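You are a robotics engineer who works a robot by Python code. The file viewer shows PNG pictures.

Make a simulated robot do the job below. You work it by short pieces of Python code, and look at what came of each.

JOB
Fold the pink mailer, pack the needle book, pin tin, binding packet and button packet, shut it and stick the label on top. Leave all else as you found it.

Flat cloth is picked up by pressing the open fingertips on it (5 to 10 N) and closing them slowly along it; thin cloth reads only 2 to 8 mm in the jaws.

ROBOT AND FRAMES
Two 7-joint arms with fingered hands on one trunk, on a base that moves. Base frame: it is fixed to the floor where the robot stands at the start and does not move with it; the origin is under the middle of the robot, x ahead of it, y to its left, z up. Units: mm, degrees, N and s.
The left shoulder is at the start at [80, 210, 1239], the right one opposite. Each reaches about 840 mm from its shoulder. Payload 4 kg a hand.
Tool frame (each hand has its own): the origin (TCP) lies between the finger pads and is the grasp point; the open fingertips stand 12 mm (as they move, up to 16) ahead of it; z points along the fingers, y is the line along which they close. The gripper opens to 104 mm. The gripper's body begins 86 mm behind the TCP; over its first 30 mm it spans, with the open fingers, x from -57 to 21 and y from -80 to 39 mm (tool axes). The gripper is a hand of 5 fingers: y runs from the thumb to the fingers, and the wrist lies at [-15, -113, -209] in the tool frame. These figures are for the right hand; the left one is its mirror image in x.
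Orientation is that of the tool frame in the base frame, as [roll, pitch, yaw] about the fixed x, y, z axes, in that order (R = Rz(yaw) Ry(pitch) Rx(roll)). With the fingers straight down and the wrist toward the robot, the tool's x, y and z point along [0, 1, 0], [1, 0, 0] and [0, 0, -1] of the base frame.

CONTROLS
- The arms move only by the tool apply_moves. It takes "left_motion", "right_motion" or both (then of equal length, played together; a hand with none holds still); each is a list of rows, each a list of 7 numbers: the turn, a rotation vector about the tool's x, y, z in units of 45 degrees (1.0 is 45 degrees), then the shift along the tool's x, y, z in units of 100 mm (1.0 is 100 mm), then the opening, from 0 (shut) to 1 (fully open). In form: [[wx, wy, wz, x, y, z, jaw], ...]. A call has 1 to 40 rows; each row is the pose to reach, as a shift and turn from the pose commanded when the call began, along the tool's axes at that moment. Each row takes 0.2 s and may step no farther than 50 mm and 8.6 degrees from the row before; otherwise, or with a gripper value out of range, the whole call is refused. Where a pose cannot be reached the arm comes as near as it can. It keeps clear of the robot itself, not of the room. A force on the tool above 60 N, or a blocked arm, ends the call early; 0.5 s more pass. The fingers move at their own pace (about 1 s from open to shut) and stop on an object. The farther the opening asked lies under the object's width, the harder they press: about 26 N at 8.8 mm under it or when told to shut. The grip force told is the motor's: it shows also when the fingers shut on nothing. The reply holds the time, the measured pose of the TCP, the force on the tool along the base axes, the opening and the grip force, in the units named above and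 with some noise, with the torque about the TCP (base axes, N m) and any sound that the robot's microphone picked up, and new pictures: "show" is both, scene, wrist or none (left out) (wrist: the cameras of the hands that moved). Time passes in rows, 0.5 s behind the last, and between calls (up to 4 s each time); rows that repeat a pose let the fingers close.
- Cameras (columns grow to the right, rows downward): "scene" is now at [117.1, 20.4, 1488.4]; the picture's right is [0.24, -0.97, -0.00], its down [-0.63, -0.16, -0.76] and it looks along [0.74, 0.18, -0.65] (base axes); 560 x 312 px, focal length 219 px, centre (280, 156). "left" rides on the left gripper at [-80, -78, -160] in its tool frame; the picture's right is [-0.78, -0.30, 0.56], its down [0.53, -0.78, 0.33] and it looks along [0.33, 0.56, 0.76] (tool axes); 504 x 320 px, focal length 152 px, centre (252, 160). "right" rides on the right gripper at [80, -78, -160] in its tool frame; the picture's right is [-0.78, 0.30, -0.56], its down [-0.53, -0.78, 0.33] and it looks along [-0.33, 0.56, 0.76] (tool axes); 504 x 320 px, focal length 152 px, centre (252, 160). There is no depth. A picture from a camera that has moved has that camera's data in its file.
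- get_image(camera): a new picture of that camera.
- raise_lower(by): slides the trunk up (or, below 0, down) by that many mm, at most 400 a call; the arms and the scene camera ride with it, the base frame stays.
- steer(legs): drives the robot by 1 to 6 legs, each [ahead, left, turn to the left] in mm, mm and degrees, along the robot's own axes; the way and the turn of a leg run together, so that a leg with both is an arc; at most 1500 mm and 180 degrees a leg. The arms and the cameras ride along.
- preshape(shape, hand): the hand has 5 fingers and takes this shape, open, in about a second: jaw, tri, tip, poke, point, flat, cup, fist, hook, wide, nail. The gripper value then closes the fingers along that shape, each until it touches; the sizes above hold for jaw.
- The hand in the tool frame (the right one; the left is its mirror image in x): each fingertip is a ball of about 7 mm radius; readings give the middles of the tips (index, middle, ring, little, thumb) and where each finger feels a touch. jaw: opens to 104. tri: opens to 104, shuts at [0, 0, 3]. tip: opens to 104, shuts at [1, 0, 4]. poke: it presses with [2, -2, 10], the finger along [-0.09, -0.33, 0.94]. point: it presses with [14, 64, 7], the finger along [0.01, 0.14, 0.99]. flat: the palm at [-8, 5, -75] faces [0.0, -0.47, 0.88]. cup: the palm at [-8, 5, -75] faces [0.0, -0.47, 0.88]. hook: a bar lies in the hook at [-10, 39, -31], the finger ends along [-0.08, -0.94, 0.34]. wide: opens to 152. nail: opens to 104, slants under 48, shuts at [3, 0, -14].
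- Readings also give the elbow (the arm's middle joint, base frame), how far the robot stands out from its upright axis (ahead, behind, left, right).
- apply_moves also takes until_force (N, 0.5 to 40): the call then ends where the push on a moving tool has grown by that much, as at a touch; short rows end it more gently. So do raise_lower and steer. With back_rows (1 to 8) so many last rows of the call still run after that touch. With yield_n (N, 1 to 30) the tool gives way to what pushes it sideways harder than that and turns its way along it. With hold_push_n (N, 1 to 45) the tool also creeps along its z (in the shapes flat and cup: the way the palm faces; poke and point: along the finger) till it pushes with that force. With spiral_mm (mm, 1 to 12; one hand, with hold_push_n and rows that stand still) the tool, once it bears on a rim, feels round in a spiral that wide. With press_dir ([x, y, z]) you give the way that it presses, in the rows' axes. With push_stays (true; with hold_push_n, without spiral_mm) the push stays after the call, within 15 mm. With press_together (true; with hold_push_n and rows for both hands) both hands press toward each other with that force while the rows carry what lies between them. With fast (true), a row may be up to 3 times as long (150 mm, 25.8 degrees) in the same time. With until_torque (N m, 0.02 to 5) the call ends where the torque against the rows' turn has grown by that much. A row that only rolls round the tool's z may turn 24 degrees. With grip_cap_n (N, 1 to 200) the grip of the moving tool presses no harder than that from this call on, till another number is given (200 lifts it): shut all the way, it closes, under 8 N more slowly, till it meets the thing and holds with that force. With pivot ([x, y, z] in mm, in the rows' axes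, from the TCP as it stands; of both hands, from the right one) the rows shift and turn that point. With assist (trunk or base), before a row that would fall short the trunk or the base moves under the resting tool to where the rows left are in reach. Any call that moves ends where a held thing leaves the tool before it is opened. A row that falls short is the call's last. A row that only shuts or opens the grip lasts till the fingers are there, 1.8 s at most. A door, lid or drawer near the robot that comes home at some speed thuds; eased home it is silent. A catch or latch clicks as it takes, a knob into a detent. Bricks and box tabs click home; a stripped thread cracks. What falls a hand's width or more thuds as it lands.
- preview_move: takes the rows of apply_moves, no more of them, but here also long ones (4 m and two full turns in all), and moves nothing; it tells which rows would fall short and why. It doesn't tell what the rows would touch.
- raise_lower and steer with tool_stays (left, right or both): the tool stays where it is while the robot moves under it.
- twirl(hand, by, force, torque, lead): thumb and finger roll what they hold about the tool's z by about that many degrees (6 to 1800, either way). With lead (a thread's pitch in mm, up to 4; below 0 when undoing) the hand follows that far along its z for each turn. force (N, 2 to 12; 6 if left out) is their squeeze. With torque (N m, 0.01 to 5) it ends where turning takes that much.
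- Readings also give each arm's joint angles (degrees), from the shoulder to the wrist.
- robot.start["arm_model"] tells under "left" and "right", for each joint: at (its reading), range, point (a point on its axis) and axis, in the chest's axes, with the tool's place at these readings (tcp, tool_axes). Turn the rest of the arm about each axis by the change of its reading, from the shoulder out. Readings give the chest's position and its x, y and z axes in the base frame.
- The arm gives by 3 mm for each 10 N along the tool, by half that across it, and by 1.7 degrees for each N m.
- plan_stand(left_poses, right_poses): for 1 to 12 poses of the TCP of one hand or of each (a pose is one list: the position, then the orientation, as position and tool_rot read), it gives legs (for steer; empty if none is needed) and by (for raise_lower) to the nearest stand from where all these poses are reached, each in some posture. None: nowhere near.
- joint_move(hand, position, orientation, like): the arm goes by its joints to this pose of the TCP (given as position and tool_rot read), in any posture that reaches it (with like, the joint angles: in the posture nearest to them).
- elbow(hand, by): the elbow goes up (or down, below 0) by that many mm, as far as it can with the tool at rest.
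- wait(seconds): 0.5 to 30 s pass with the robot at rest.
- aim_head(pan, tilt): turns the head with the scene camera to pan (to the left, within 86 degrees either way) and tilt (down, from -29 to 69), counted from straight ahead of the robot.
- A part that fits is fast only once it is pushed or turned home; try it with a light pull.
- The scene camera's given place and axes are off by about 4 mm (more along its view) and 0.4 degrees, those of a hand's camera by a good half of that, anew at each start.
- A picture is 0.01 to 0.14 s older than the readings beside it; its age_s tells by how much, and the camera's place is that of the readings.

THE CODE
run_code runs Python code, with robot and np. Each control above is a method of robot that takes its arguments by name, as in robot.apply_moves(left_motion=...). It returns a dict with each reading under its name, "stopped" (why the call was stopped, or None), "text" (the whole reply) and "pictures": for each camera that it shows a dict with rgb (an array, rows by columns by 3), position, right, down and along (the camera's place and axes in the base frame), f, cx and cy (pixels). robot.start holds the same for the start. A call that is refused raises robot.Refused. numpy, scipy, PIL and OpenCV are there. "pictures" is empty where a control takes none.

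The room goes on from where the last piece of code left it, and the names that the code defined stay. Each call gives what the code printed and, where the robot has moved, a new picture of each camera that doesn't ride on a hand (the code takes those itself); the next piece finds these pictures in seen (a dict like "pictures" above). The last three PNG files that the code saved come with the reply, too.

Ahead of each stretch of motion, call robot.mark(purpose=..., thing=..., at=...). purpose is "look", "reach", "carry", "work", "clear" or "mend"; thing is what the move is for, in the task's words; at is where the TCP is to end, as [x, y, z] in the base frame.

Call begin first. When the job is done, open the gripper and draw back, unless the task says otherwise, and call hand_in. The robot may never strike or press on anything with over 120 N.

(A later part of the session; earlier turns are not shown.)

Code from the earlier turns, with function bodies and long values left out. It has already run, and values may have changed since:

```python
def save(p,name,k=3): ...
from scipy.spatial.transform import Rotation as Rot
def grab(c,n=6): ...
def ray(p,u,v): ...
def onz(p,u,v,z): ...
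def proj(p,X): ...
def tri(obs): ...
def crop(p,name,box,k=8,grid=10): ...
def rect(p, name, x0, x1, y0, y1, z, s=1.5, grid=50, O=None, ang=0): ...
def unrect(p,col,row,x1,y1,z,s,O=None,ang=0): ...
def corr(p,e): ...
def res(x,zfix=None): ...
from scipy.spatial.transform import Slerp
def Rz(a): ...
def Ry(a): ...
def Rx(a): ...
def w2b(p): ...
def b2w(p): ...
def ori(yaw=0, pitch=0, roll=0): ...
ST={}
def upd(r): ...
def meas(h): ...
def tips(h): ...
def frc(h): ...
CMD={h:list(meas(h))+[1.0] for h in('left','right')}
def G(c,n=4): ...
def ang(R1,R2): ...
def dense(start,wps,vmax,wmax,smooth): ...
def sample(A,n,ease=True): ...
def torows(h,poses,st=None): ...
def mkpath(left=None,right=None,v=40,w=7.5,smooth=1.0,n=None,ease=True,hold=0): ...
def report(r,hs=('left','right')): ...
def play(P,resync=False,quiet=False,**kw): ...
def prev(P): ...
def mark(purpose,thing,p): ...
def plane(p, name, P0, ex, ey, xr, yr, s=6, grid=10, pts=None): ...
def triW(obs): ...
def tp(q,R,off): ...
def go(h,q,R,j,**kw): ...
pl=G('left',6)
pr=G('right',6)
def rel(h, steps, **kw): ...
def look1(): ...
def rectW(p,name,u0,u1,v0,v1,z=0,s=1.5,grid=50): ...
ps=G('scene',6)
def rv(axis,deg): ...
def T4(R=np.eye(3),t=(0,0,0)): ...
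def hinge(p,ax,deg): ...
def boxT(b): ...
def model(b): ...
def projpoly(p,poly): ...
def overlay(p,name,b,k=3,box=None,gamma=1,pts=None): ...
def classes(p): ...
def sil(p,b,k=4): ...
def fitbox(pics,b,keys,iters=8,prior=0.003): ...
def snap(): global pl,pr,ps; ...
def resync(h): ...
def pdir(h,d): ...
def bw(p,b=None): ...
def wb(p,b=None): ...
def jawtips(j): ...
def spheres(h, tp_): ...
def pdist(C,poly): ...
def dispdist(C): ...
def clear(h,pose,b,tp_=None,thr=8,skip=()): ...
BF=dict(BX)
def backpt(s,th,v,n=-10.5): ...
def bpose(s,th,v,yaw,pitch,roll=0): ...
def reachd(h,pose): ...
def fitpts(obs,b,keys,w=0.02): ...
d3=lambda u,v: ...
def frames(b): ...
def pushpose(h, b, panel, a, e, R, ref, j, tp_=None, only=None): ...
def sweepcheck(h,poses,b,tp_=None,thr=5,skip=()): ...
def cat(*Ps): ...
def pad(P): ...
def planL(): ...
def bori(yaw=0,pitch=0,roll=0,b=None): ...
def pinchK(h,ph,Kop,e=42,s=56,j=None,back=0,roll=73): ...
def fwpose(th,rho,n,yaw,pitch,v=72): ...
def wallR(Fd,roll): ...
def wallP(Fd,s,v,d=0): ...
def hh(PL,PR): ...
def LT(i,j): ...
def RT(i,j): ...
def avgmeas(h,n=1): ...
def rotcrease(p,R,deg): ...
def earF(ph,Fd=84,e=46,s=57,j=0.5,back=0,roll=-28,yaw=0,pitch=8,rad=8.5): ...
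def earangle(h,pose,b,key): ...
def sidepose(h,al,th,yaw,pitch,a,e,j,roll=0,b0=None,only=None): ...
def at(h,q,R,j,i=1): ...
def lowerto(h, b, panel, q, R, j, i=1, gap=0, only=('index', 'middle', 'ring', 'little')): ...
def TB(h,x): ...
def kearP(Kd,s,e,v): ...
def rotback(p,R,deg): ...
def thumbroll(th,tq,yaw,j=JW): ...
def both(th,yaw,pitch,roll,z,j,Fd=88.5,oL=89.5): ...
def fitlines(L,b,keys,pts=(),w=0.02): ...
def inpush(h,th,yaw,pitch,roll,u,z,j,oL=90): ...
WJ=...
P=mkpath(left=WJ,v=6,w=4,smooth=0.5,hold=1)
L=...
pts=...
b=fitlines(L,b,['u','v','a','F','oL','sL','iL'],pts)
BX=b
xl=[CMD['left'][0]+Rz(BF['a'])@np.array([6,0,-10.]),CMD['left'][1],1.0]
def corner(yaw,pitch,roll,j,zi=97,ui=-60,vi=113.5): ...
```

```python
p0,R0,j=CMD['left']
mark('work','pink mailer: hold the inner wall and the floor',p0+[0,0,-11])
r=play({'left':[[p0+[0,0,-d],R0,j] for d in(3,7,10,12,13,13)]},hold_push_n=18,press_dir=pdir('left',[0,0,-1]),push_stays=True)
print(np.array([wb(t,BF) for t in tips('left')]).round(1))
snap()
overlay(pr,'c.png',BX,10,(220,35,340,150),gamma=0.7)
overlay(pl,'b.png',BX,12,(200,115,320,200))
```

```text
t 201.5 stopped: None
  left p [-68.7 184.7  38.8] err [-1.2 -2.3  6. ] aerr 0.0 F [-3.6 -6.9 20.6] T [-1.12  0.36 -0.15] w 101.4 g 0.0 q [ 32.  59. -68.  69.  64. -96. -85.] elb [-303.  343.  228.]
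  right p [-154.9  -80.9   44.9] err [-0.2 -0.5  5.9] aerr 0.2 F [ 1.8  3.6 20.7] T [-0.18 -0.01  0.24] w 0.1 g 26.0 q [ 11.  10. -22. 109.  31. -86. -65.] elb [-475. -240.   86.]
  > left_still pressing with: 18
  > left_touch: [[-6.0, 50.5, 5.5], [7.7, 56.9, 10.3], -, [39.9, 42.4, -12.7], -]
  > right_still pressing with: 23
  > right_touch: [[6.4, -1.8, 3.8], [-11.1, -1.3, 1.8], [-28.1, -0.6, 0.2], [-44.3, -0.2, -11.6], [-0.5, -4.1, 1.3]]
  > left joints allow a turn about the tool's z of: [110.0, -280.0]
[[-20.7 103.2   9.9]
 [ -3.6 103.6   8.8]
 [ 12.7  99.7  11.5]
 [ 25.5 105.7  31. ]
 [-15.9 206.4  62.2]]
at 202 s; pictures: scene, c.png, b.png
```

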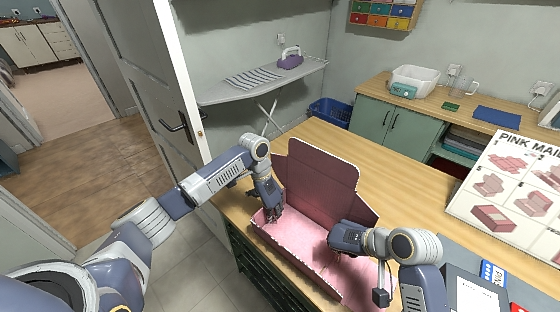

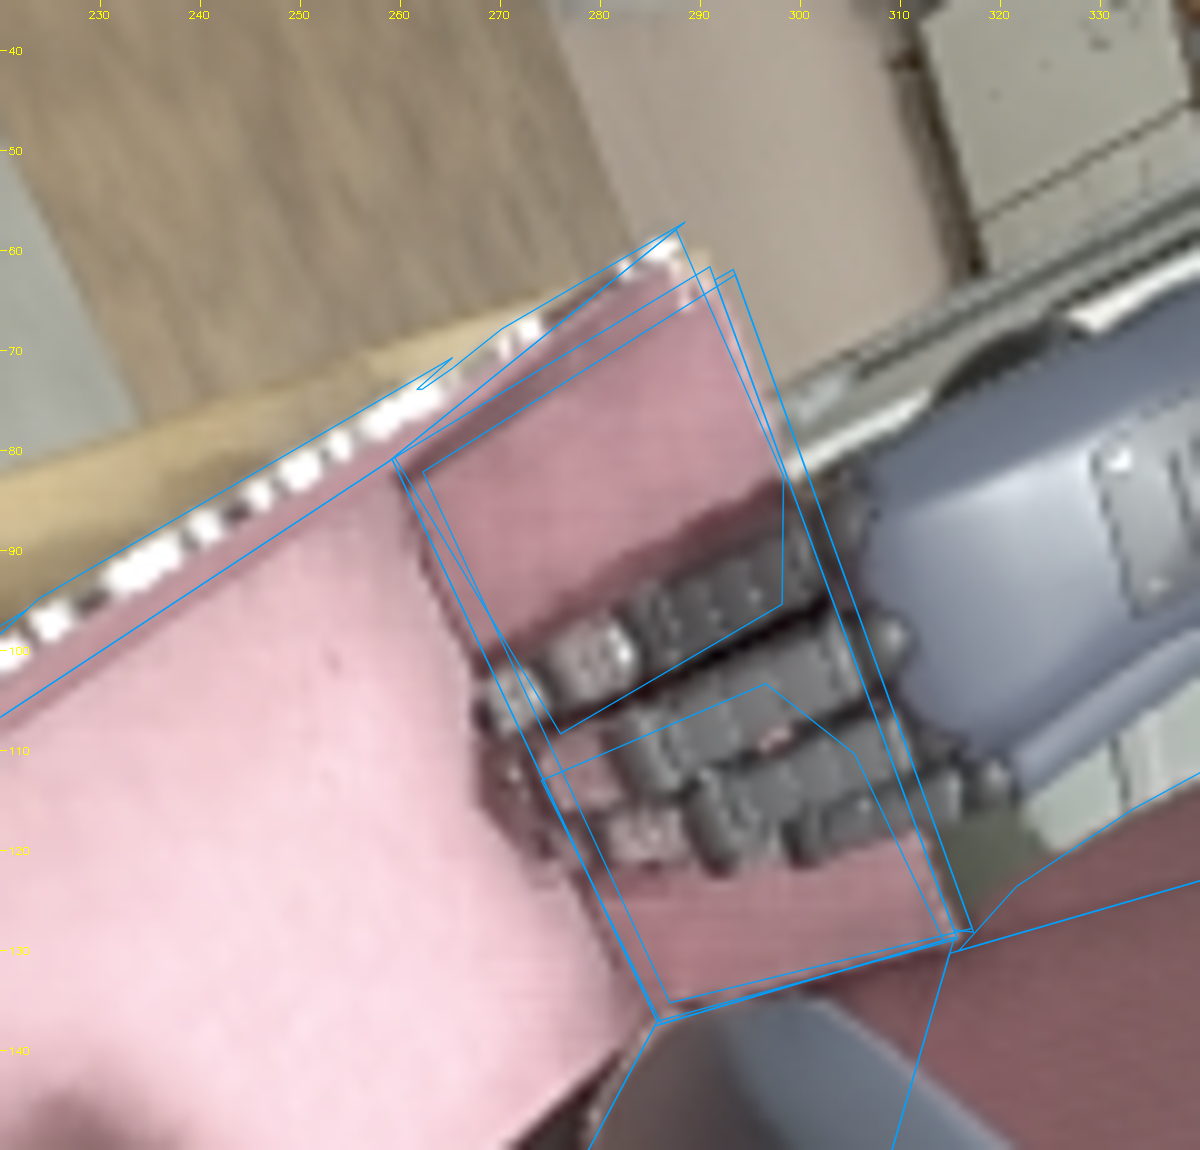

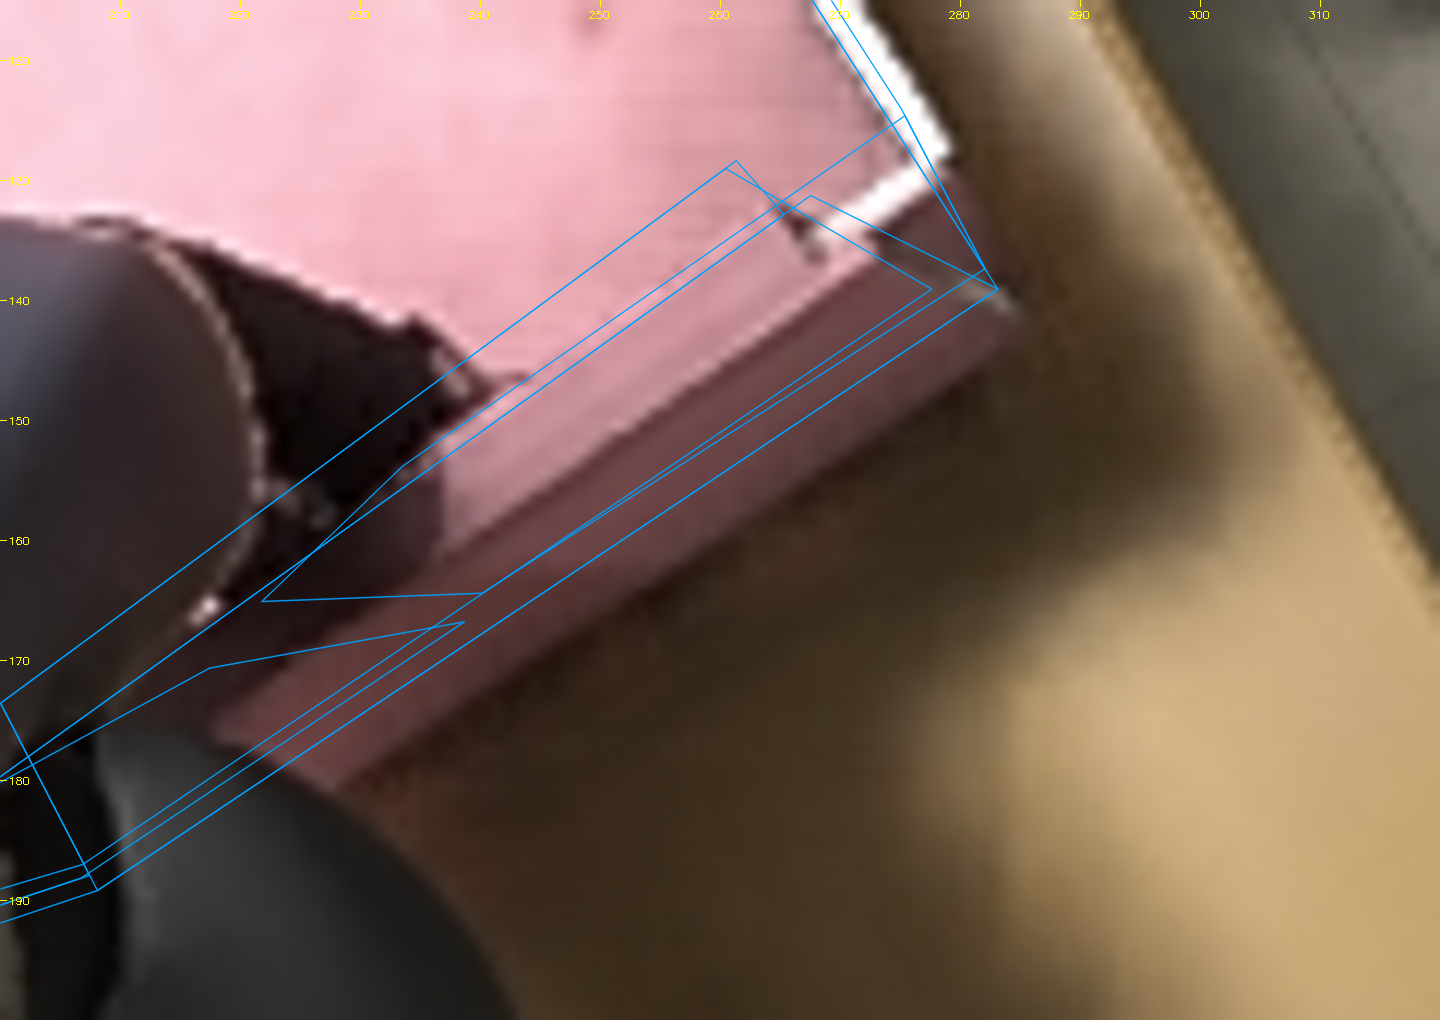

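```python
overlay(ps,'a.png',None,8,(230,170,380,300))
pts=[(pl,'front',2,(278.3,128)),(pl,'oL',3,(272.3,135.7)),(pl,'oL',0,(284.5,141)),(pl,'iL',0,(264.8,132.3)),(pr,'front',2,(286.8,59.3)),(pr,'iL',3,(260.7,83)),(pr,'iL',1,(315.5,128.5)),(pr,'iL',2,(285,136)),(pr,'iL',0,(291.3,65))]
b=dict(BX); b.update(sL=75,iL=105,oL=90)
b=fitlines([],b,['u','v','a','F','oL','sL','iL'],pts)
b2=fitbox([ps],b,['u','v','a','K'],3)
print(np.array([wb(t,b) for t in tips('left')]).round(1))
```

```text
{'u': -123.5, 'v': 44.2, 'a': -27.1, 'F': 83.5, 'oL': 89.4, 'sL': 90.7, 'iL': 90.0} res [-0.5 -0.3 -1.   0.4  0.5  0.2 -0.2  0.   2.2 -2.6 -0.1 -0.3 -0.7 -0.3
 -0.1 -0.1  0.1 -1.8]
{'u': -116.0, 'v': 42.9, 'a': -26.6, 'K': 91.5} rms 0.0779
[[-19.7 100.7   9.9]
 [ -2.6 101.6   8.8]
 [ 13.8  98.   11.5]
 [ 26.4 104.4  31. ]
 [-17.6 204.   62.2]]
at 202 s; pictures: a.png
```

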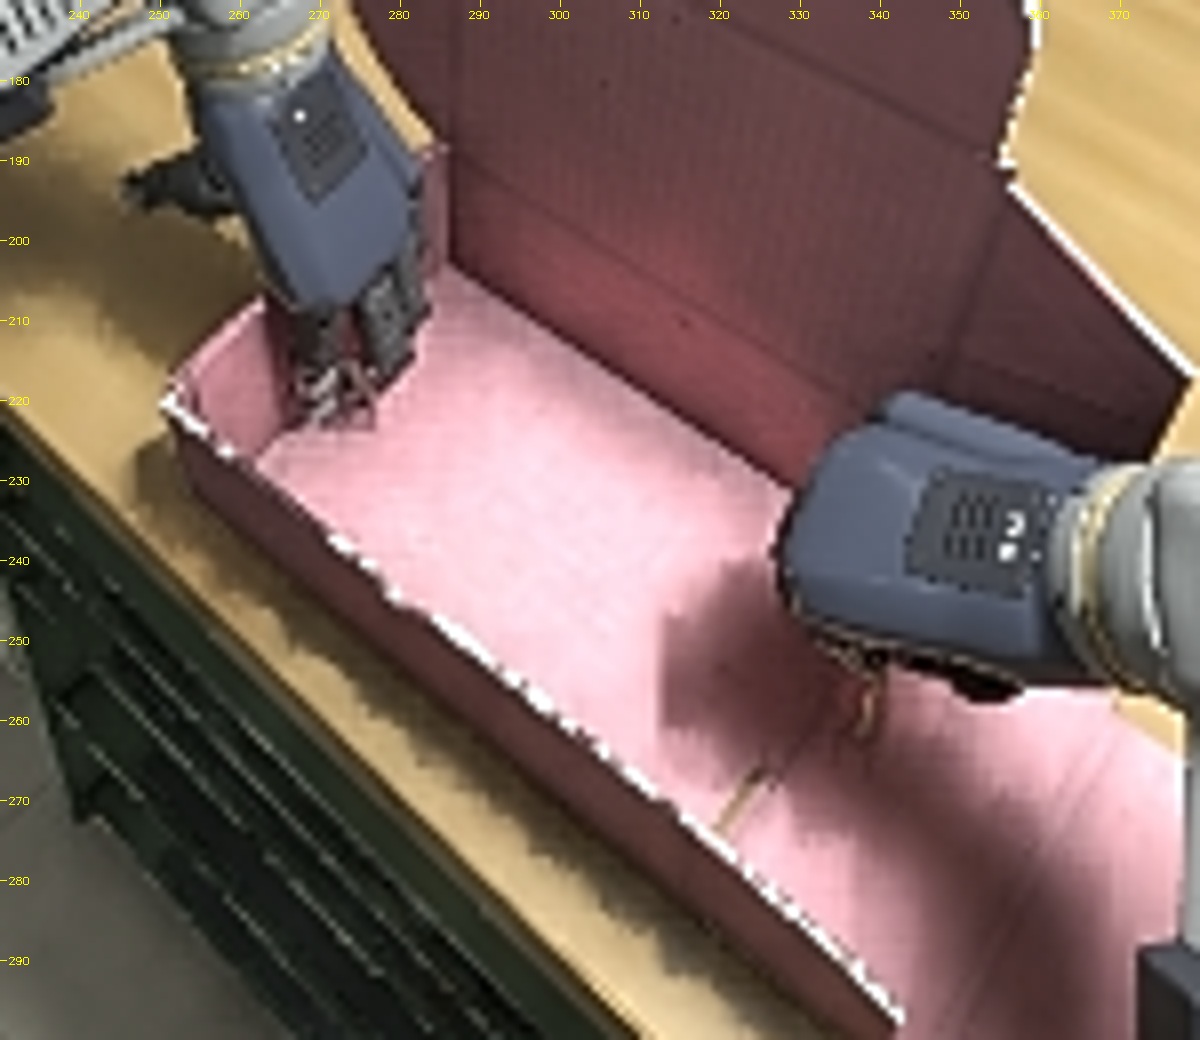

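```python
BX.update(u=-122,v=43.5,a=-26.7,F=83.5,K=91,oL=89.5,sL=72,iL=108); BF.update(u=-122,v=43.5,a=-26.7)
resync('right'); CMD['right'][0]=CMD['right'][0]+np.array([0,0,-5.5])
p0,R0,_=CMD['right']; print(p0)
xc=corner(24,42,24,.4,zi=101,ui=-64)
xh=(xc[0]+Rz(BF['a'])@np.array([-6,-3,7.]),xc[1],.4)
sl=Slerp([0,1],Rot.from_matrix([R0,xc[1]]))
first=[[p0+[0,0,5],R0,.25],[p0+[0,0,12],R0,.38]]
keep=list(CMD['right']); CMD['right']=list(first[-1])
wr=[(p0+[-14,3,62],sl(0.05).as_matrix(),.4),(bw([-45,-55,122],BF),sl(0.45).as_matrix(),.4),(xh[0]+Rz(BF['a'])@np.array([-16,-30,24.]),sl(0.95).as_matrix(),.4),xh]
P=mkpath(right=wr,v=38,w=8,smooth=1.2); CMD['right']=keep; P['right']=first+P['right']
b=dict(BX); b['eKR']=73
sweepcheck('right',P['right'][1:],b,thr=10); p,R=meas('left'); hh([[p,R,1.0]]*len(P['right']),P['right']); r=prev(P)
```

```text
[-154.31897383  -81.5991116    33.5222342 ]
(24, 42, 24, 0.4) [[-64.0, 114.0, 101.0], [-57.0, 100.0, 94.0], [-52.0, 84.0, 91.0], [-54.0, 63.0, 95.0], [-106.0, 105.0, 65.0]] {} reach 457
hand to hand (20, 0, 'palm', 'middletip')
right 16 rows; near: {}
hand to hand (19, 16, 'palm', 'ringtip')
17 rows: every row is in reach
right fingertips at the last pose, as now bent (base frame): [[535.0, 492.0, 944.0], [546.0, 480.0, 939.0], [555.0, 467.0, 935.0], [560.0, 447.0, 935.0], [530.0, 483.0, 936.0]]
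at 202 s; pictures: scene
```

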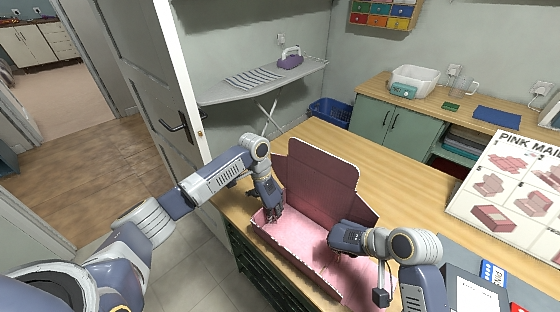

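```python
mark('reach','pink mailer: top of the left wall',xh[0])
r=play(P)
snap()
print(np.array([wb(t,BF) for t in tips('right')]).round(1))
BX['eKR']=82
b2=fitbox([ps],BX,['u','v','a','K'],3)
overlay(ps,'a.png',BX,5,(200,110,430,312),pts=list(tips('left'))+list(tips('right')))
overlay(pl,'b.png',BX,7,(190,60,380,220))
overlay(pr,'c.png',BX,7,(170,80,360,240))
```

```text
t 206.2 stopped: None
  left p [-66.5 186.9  40. ] err [ 1.  -0.1  7.2] aerr 0.5 F [-4.7 -4.1 17.6] T [-0.96  0.3  -0.11] w 100.7 g 0.0 q [ 32.  60. -68.  69.  64. -96. -85.] elb [-305.  343.  231.]
  right p [-154.9  174.4   91.9] err [ 2.6 -1.2 -0.9] aerr 0.6 F [ 0.6  0.  -0.3] T [-0.02  0.01  0.01] w 40.9 g 0.1 q [-39.  28. -49.  75. -58. -85. 109.] elb [-395. -156.  119.]
  > left_still pressing with: 18
  > left_touch: [[-5.3, 50.5, 6.3], [8.3, 61.3, 11.0], -, [41.2, 41.3, -12.6], -]
  > right joints allow a turn about the tool's z of: [90.0, -320.0]
[[ -65.7  110.8  107.2]
 [ -59.9   96.   100.3]
 [ -55.9   80.6   96.4]
 [ -54.4   60.9   99.2]
 [-110.5  101.9   70.5]]
{'u': -115.4, 'v': 44.0, 'a': -26.6, 'K': 91.3} rms 0.0765
at 206 s; pictures: scene, a.png, b.png, c.png
```

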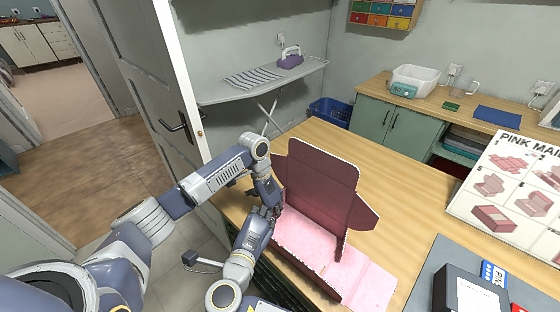

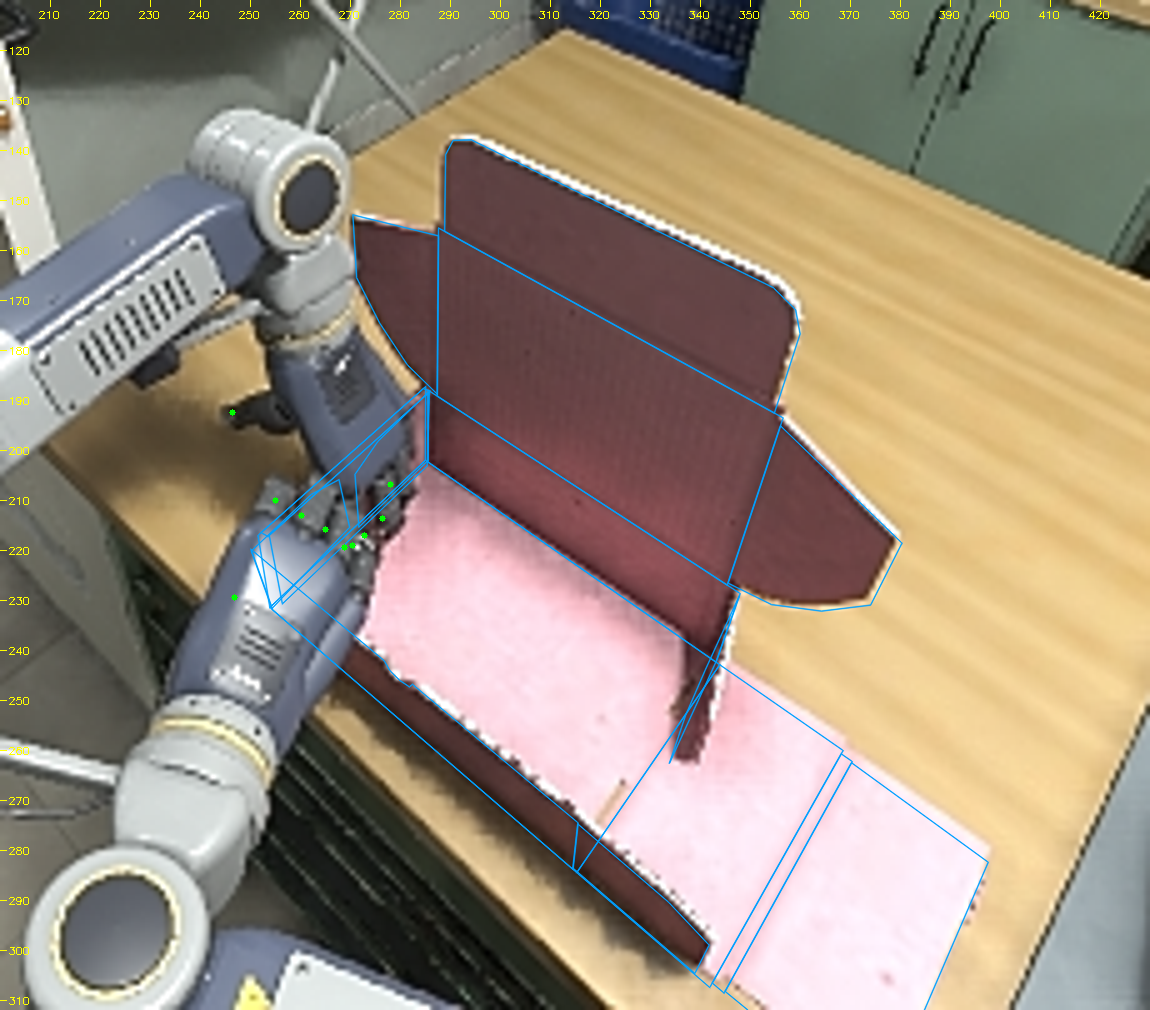

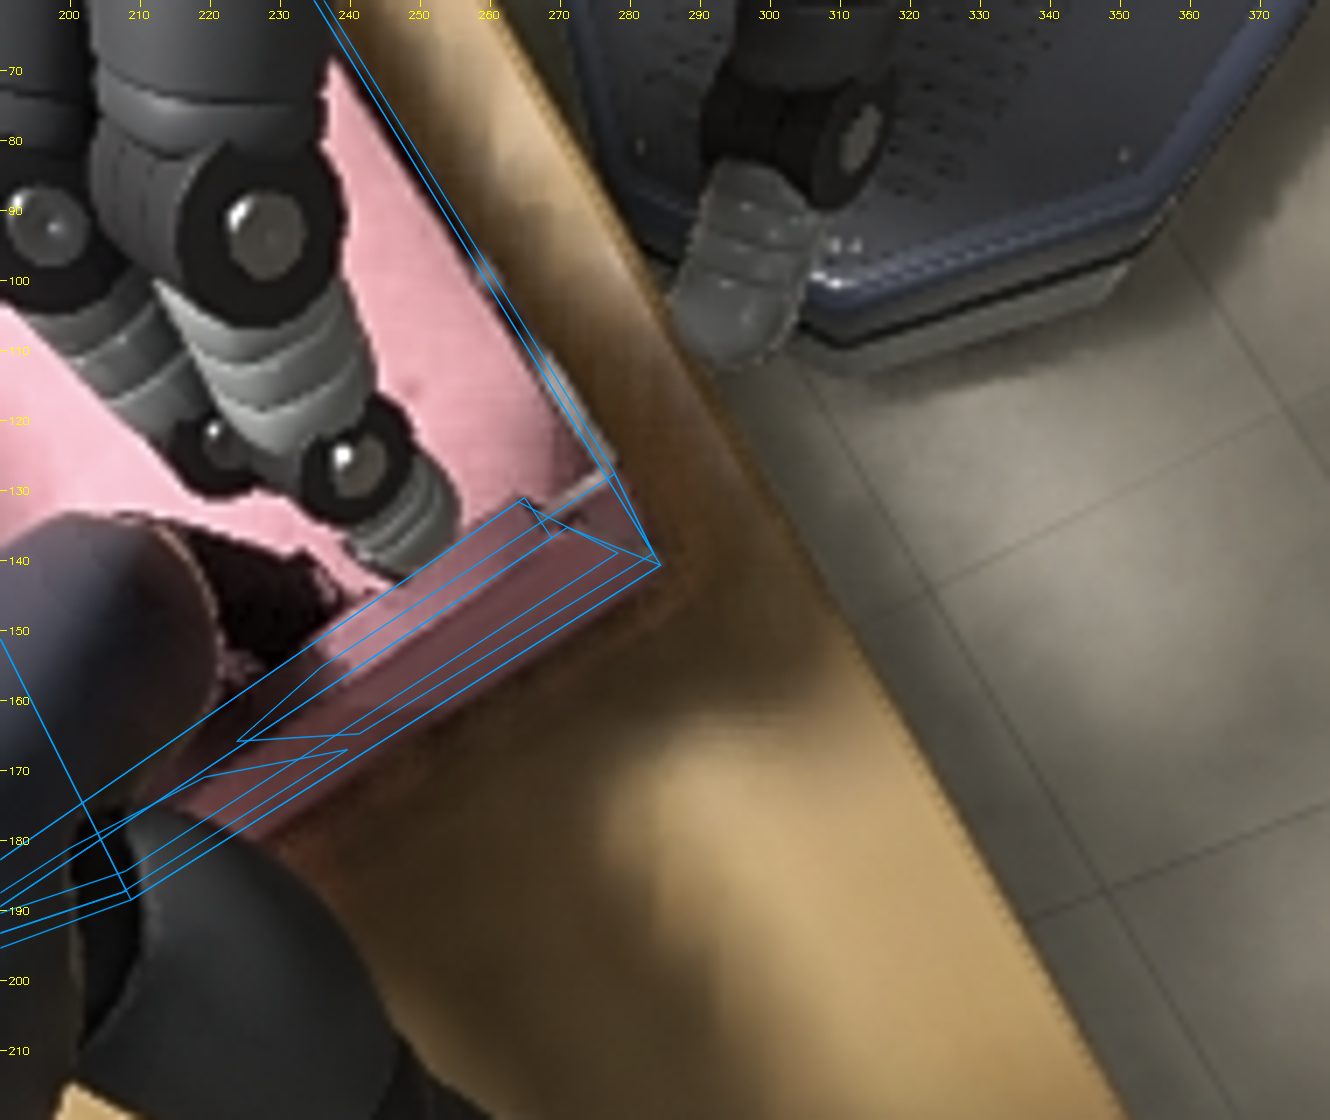

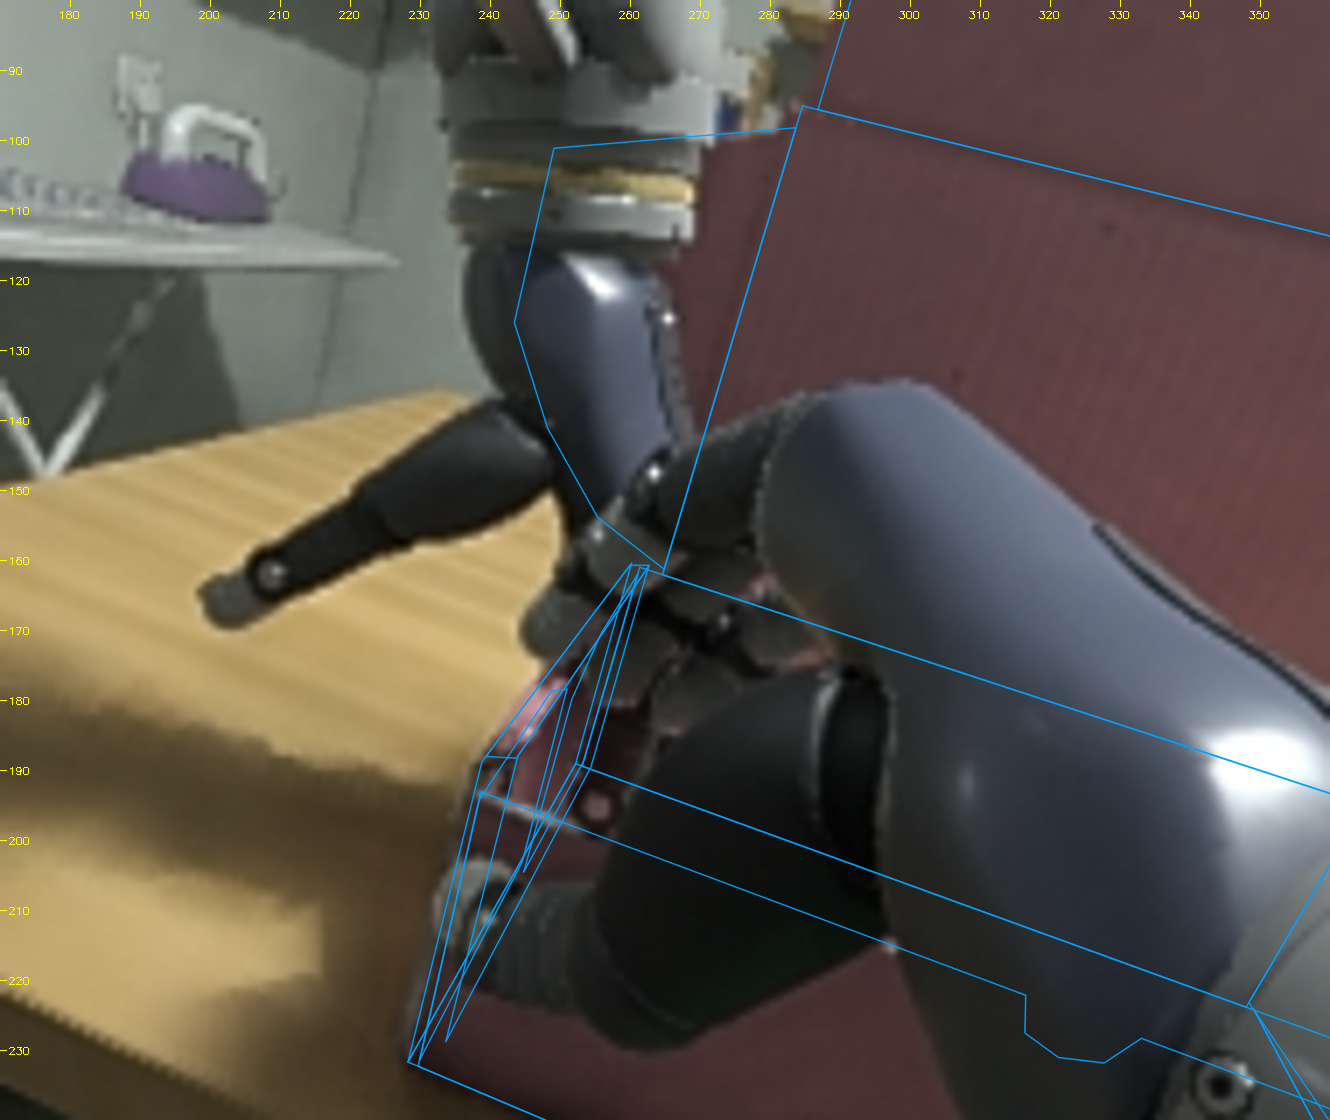

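```python
CMD['right'][0]=CMD['right'][0]+np.array([2.2,-1.0,-0.8])
RC=CMD['right'][1]
x1=at('right',[-96,104.5,70],RC,.22,4); x2=at('right',[-85.5,105,68.5],RC,.22,4)
print(TB('right',x2).round(),clear('right',x2,BX,thr=5)); p,R=meas('left'); hh([[p,R,1.0]],[x2])
P=mkpath(right=[x1,x2],v=6,w=5,smooth=0.4,hold=2)
mark('work','pink mailer: front wall upright',x2[0])
r=play(P,until_force=12)
snap()
print(np.array([wb(t,BF) for t in tips('right')]).round(1))
b=dict(BX);b['F']=88
overlay(ps,'a.png',b,8,(230,170,380,300),pts=list(tips('left'))+list(tips('right')))
overlay(pl,'b.png',b,10,(200,80,330,190),gamma=0.8)
```

```text
[[-58. 113.  93.]
 [-51.  99.  86.]
 [-46.  83.  83.]
 [-47.  63.  87.]
 [-86. 105.  68.]] {'thumbtip>front': -9, 'thumbtip>eFL': 0, 'indextip>sL': 5, 'indextip>iL': 5, 'thumbtip>iL': 4}
hand to hand (8, 0, 'palm', 'middle')
t 208.1 stopped: None
  left p [-64.4 188.2  40.5] err [3.1 1.1 7.7] aerr 0.9 F [ 1.2 -3.4 19.2] T [-0.98  0.16  0.14] w 100.9 g 0.1 q [ 32.  60. -68.  70.  64. -96. -85.] elb [-305.  343.  231.]
  right p [-138.2  169.4   84.1] err [0.9 0.3 0.5] aerr 0.8 F [-1.6  0.1  1.6] T [0.05 0.07 0.01] w 23.7 g 0.0 q [-37.  28. -48.  74. -58. -82. 110.] elb [-392. -161.  119.]
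  > left_mean force: [2.45, -2.17, 18.63]
  > left_still pressing with: 18
  > left_touch: [[-4.8, 49.5, 6.0], [8.5, 61.1, 12.2], -, [40.4, 41.8, -13.2], -]
  > right_mean force: [-3.91, -0.57, -0.15]
  > right_touch: [-, -, -, -, [-0.7, -16.5, 5.5]]
  > right joints allow a turn about the tool's z of: [90.0, -140.0]
[[-56.4 114.4  93.3]
 [-49.7  99.1  86.2]
 [-46.5  84.1  82.6]
 [-44.3  64.1  86. ]
 [-87.6 107.4  66.6]]
at 208 s; pictures: scene, a.png, b.png
```

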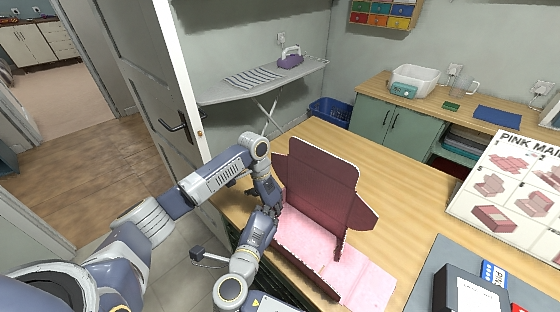

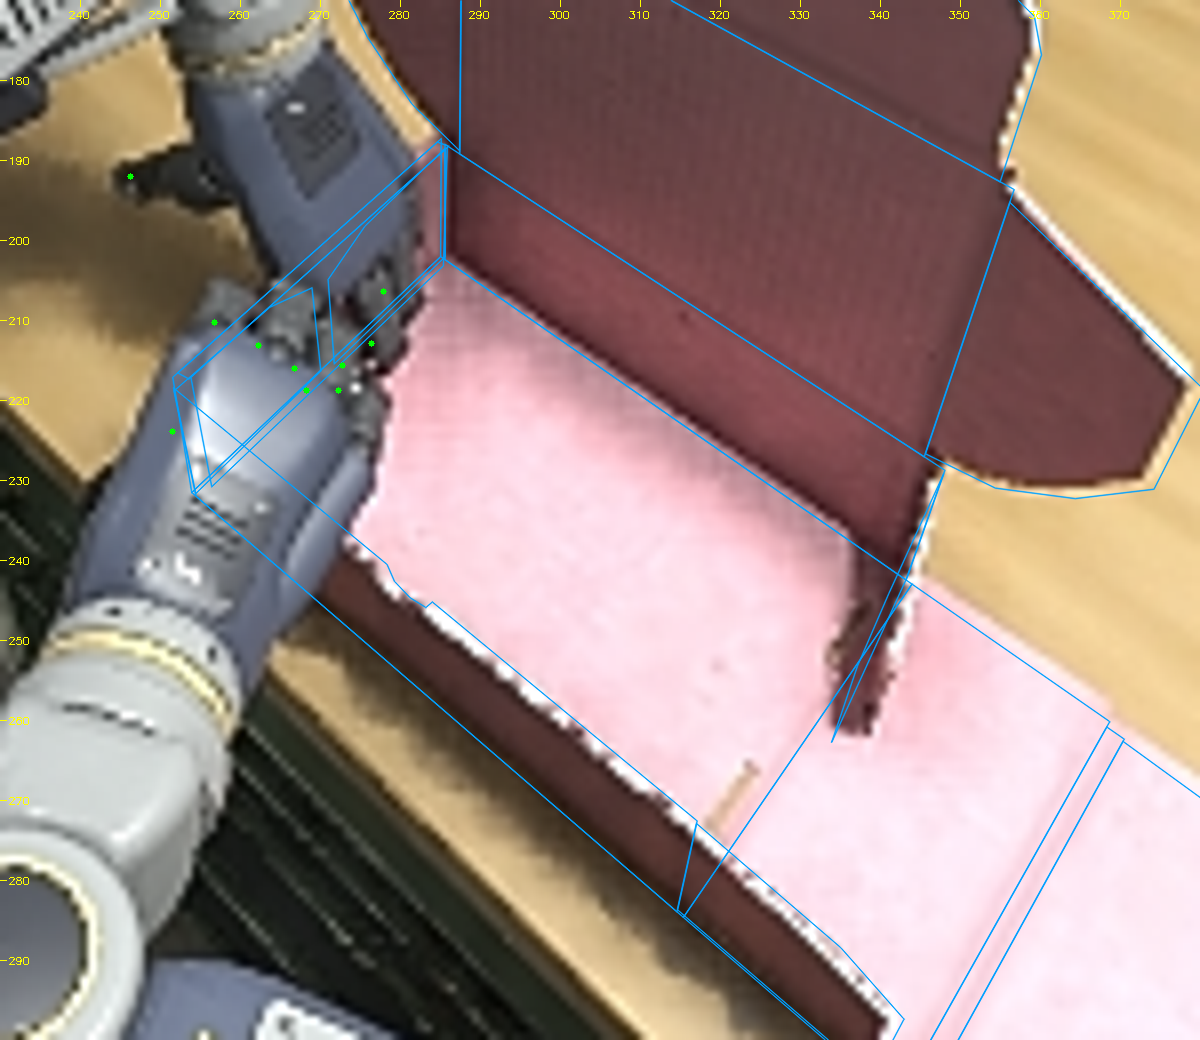

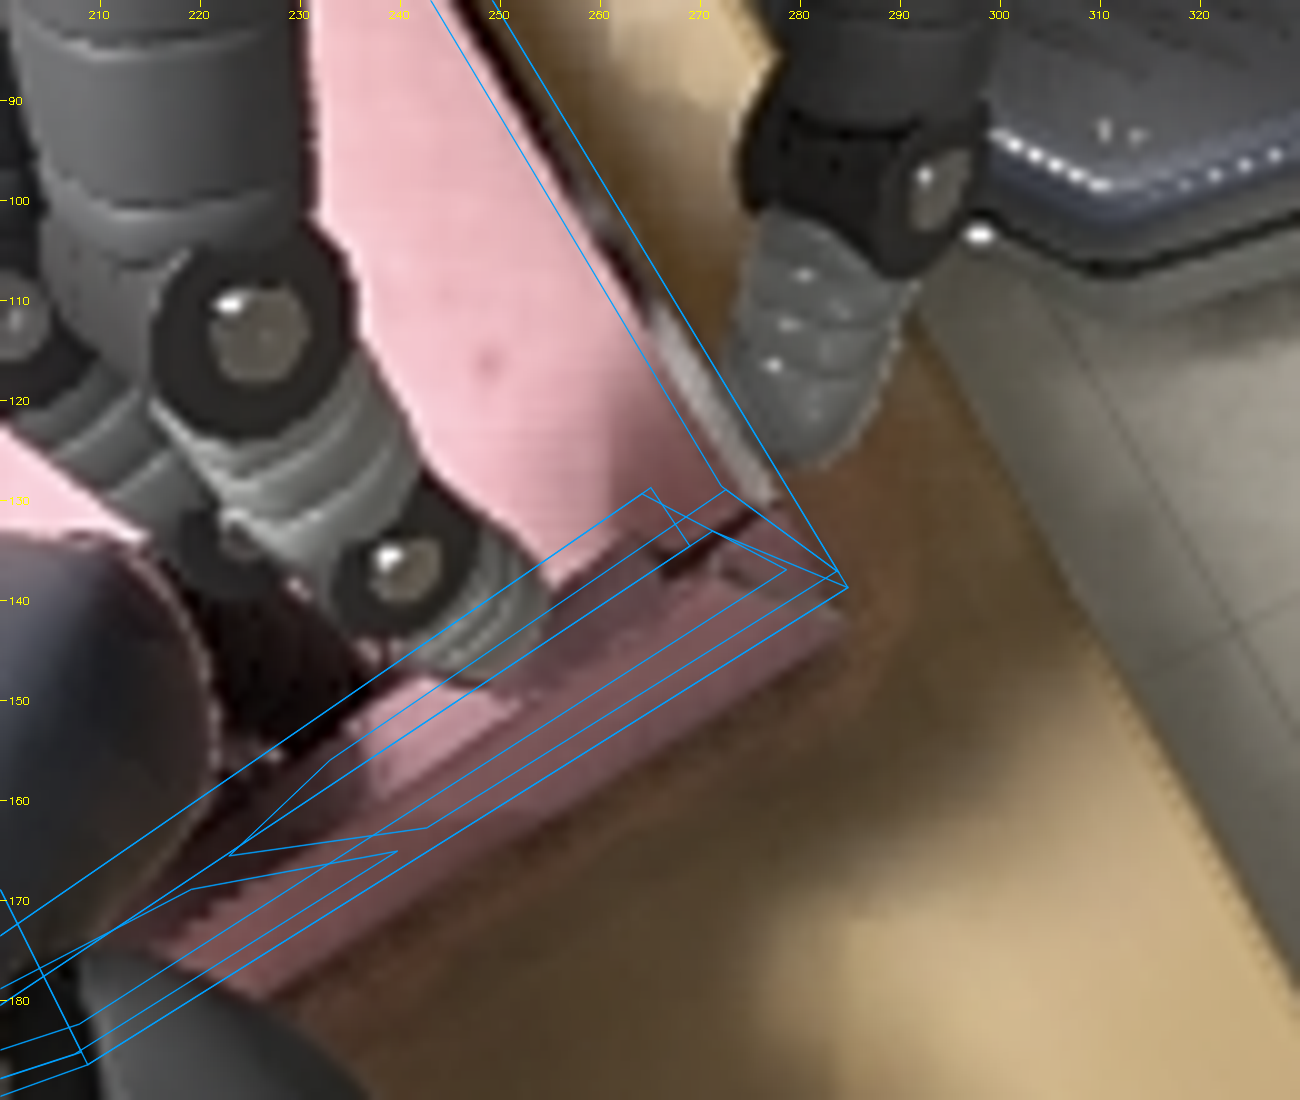

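```python
p0,R0,j=CMD['right']; B=Rz(BF['a'])
r=play({'right':[[p0+B@np.array([d,0,0]),R0,j] for d in(2,4.5,7,9,9,9)]},until_force=8)
snap()
print(np.array([wb(t,BF) for t in tips('right')]).round(1))
overlay(ps,'a.png',b,8,(230,170,380,300),pts=list(tips('left'))+list(tips('right')))
overlay(pl,'b.png',None,10,(200,80,330,190),gamma=0.8)
```

```text
t 209.6 stopped: stopped in row 5 (right hand): the force on the tool changed by as much as was asked (hand on the other arm); the commanded pose now lies on the row's line, as far along as the tool got
  left p [-64.9 189.2  39.8] err [2.5 2.1 7. ] aerr 1.0 F [ 3.2 -3.9 18.6] T [-0.96  0.07  0.22] w 101.2 g 0.0 q [ 32.  60. -68.  70.  64. -96. -85.] elb [-305.  345.  228.]
  right p [-139.3  172.1   83.2] err [-1.1  0.6 -0.1] aerr 0.0 F [-6.4  4.7 -1.9] T [ 0.03  0.04 -0.02] w 23.7 g 0.1 q [-36.  28. -48.  75. -58. -81. 109.] elb [-395. -163.  114.]
  > left_still pressing with: 18
  > left_touch: [[-5.7, 50.9, 6.1], [7.8, 61.4, 11.2], -, [40.8, 43.5, -12.9], -]
  > right_touch: [-, -, -, -, [-1.8, -16.0, 4.5]]
  > right joints allow a turn about the tool's z of: [100.0, -140.0]
  > stopped in row 5 (right hand): the force on the tool changed by as much as was asked (hand on the other arm); the commanded pose now lies on the row's line, as far along as the tool got
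[[-59.2 115.4  92.2]
 [-51.8 101.3  85.2]
 [-48.4  86.4  81.6]
 [-45.9  66.3  85.1]
 [-87.5 107.4  67. ]]
at 210 s; pictures: scene, a.png, b.png
```

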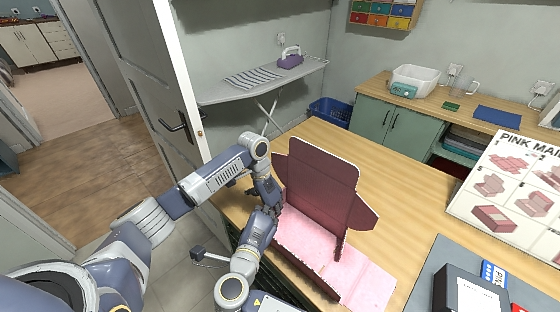

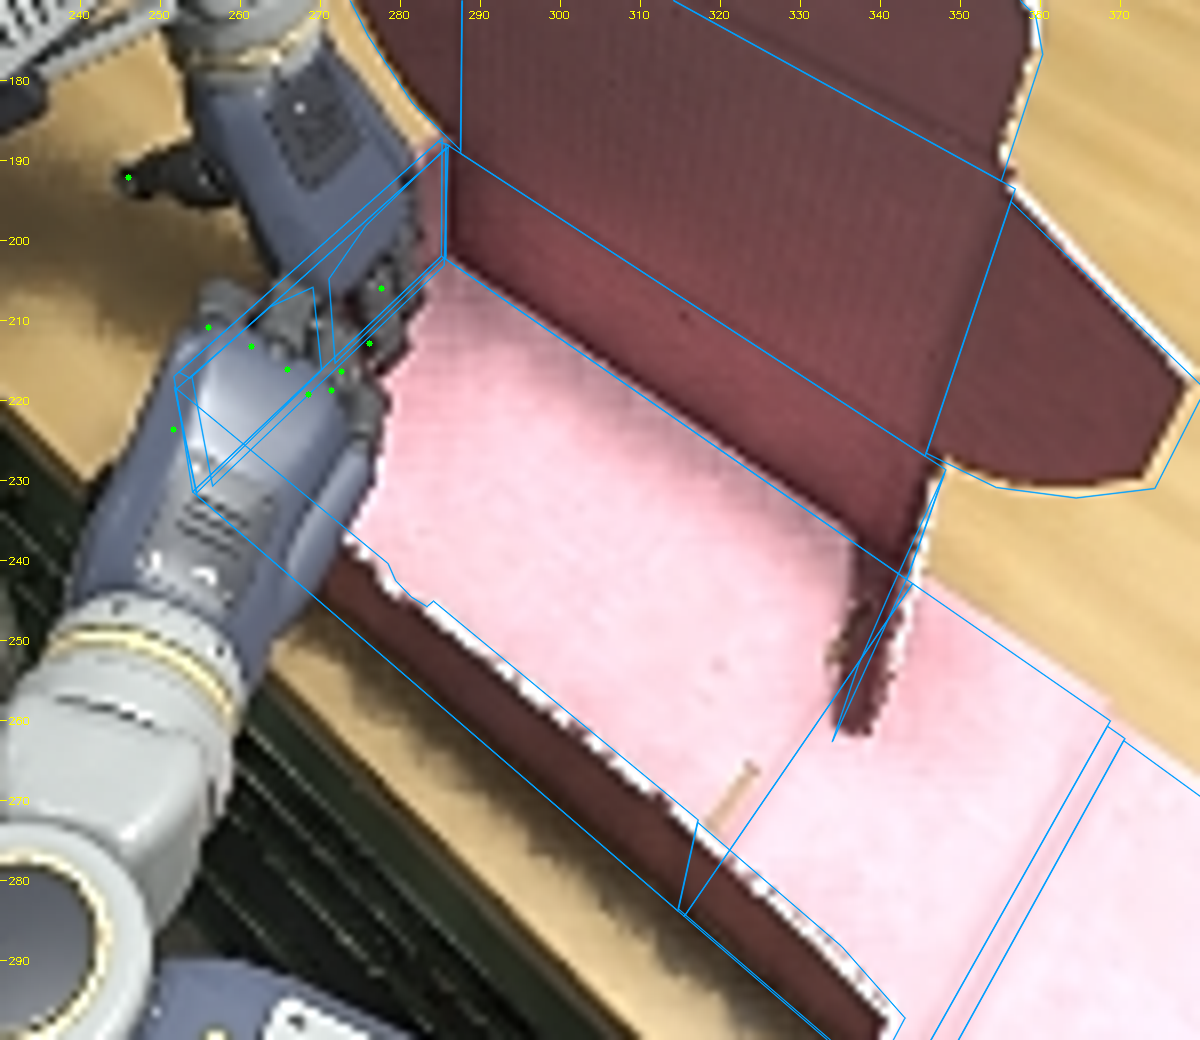

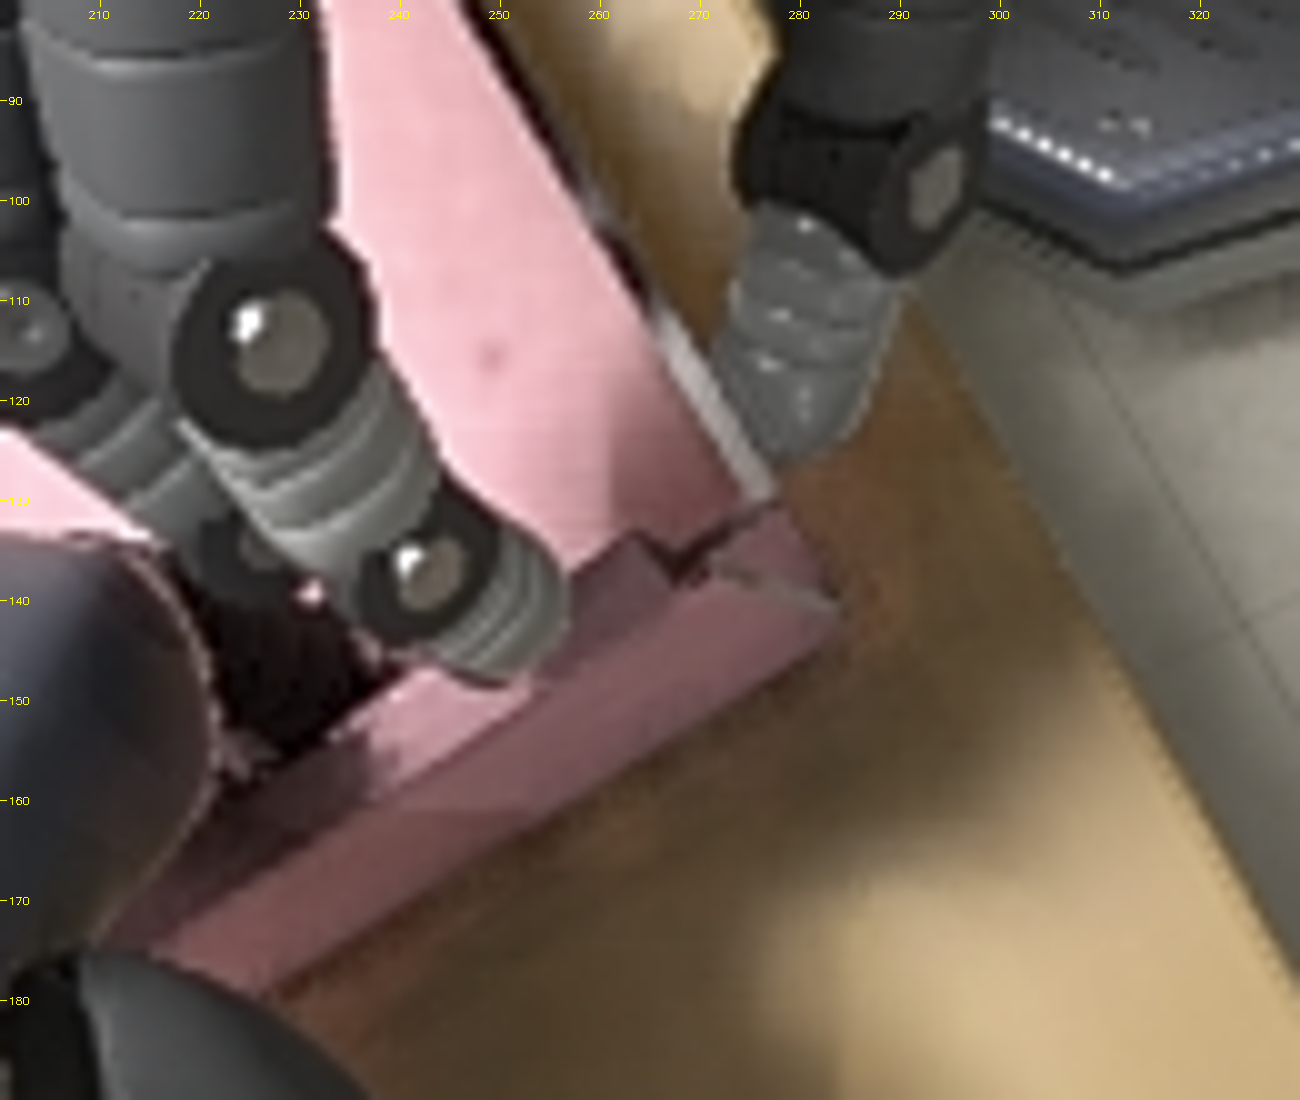

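```python
p0,R0,j=CMD['right']; B=Rz(BF['a'])
print(TB('right',CMD['right']).round(1))
mark('work','pink mailer: press the top of the left wall',p0+[0,0,-10])
r=play({'right':[[p0+B@np.array(d),R0,j] for d in([-3.5,-2,0],[-4,-2.5,-3],[-4,-2.5,-6],[-4,-2.5,-9],[-4,-2.5,-12],[-4,-2.5,-15],[-4,-2.5,-15])]},until_force=26)
snap()
print(np.array([wb(t,BF) for t in tips('right')]).round(1))
overlay(ps,'a.png',b,8,(230,170,380,300),pts=list(tips('left'))+list(tips('right')))
overlay(pl,'b.png',None,10,(200,80,330,190),gamma=0.8)
```

```text
[[-57.8 115.2  92.5]
 [-51.2 101.2  85.5]
 [-46.3  85.5  82.3]
 [-46.4  65.7  86.1]
 [-86.  107.3  68.4]]
t 211.5 stopped: None
  left p [-65.  188.4  40.7] err [2.5 1.4 7.9] aerr 1.3 F [ 3.6 -3.  18.7] T [-0.94  0.06  0.23] w 101.2 g 0.0 q [ 32.  59. -68.  70.  64. -96. -85.] elb [-305.  345.  228.]
  right p [-143.4  169.7   77.2] err [-0.5 -1.3  8.9] aerr 1.3 F [-5.6  0.7 11. ] T [ 0.02 -0.27  0.04] w 22.4 g 0.0 q [-37.  27. -49.  74. -60. -81. 112.] elb [-397. -166.  114.]
  > left_still pressing with: 18
  > left_touch: [[-5.0, 49.9, 6.1], [8.4, 61.9, 12.6], -, [42.2, 42.6, -13.3], -]
  > right_touch: [[4.8, 20.8, 12.1], -, -, -, [-3.1, -11.8, 4.9]]
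  > right joints allow a turn about the tool's z of: [90.0, -140.0]
[[-59.8 111.4  87.7]
 [-54.4  97.3  79.4]
 [-51.   82.4  75.6]
 [-48.6  62.3  78.8]
 [-87.8 102.7  63.5]]
at 212 s; pictures: scene, a.png, b.png
```

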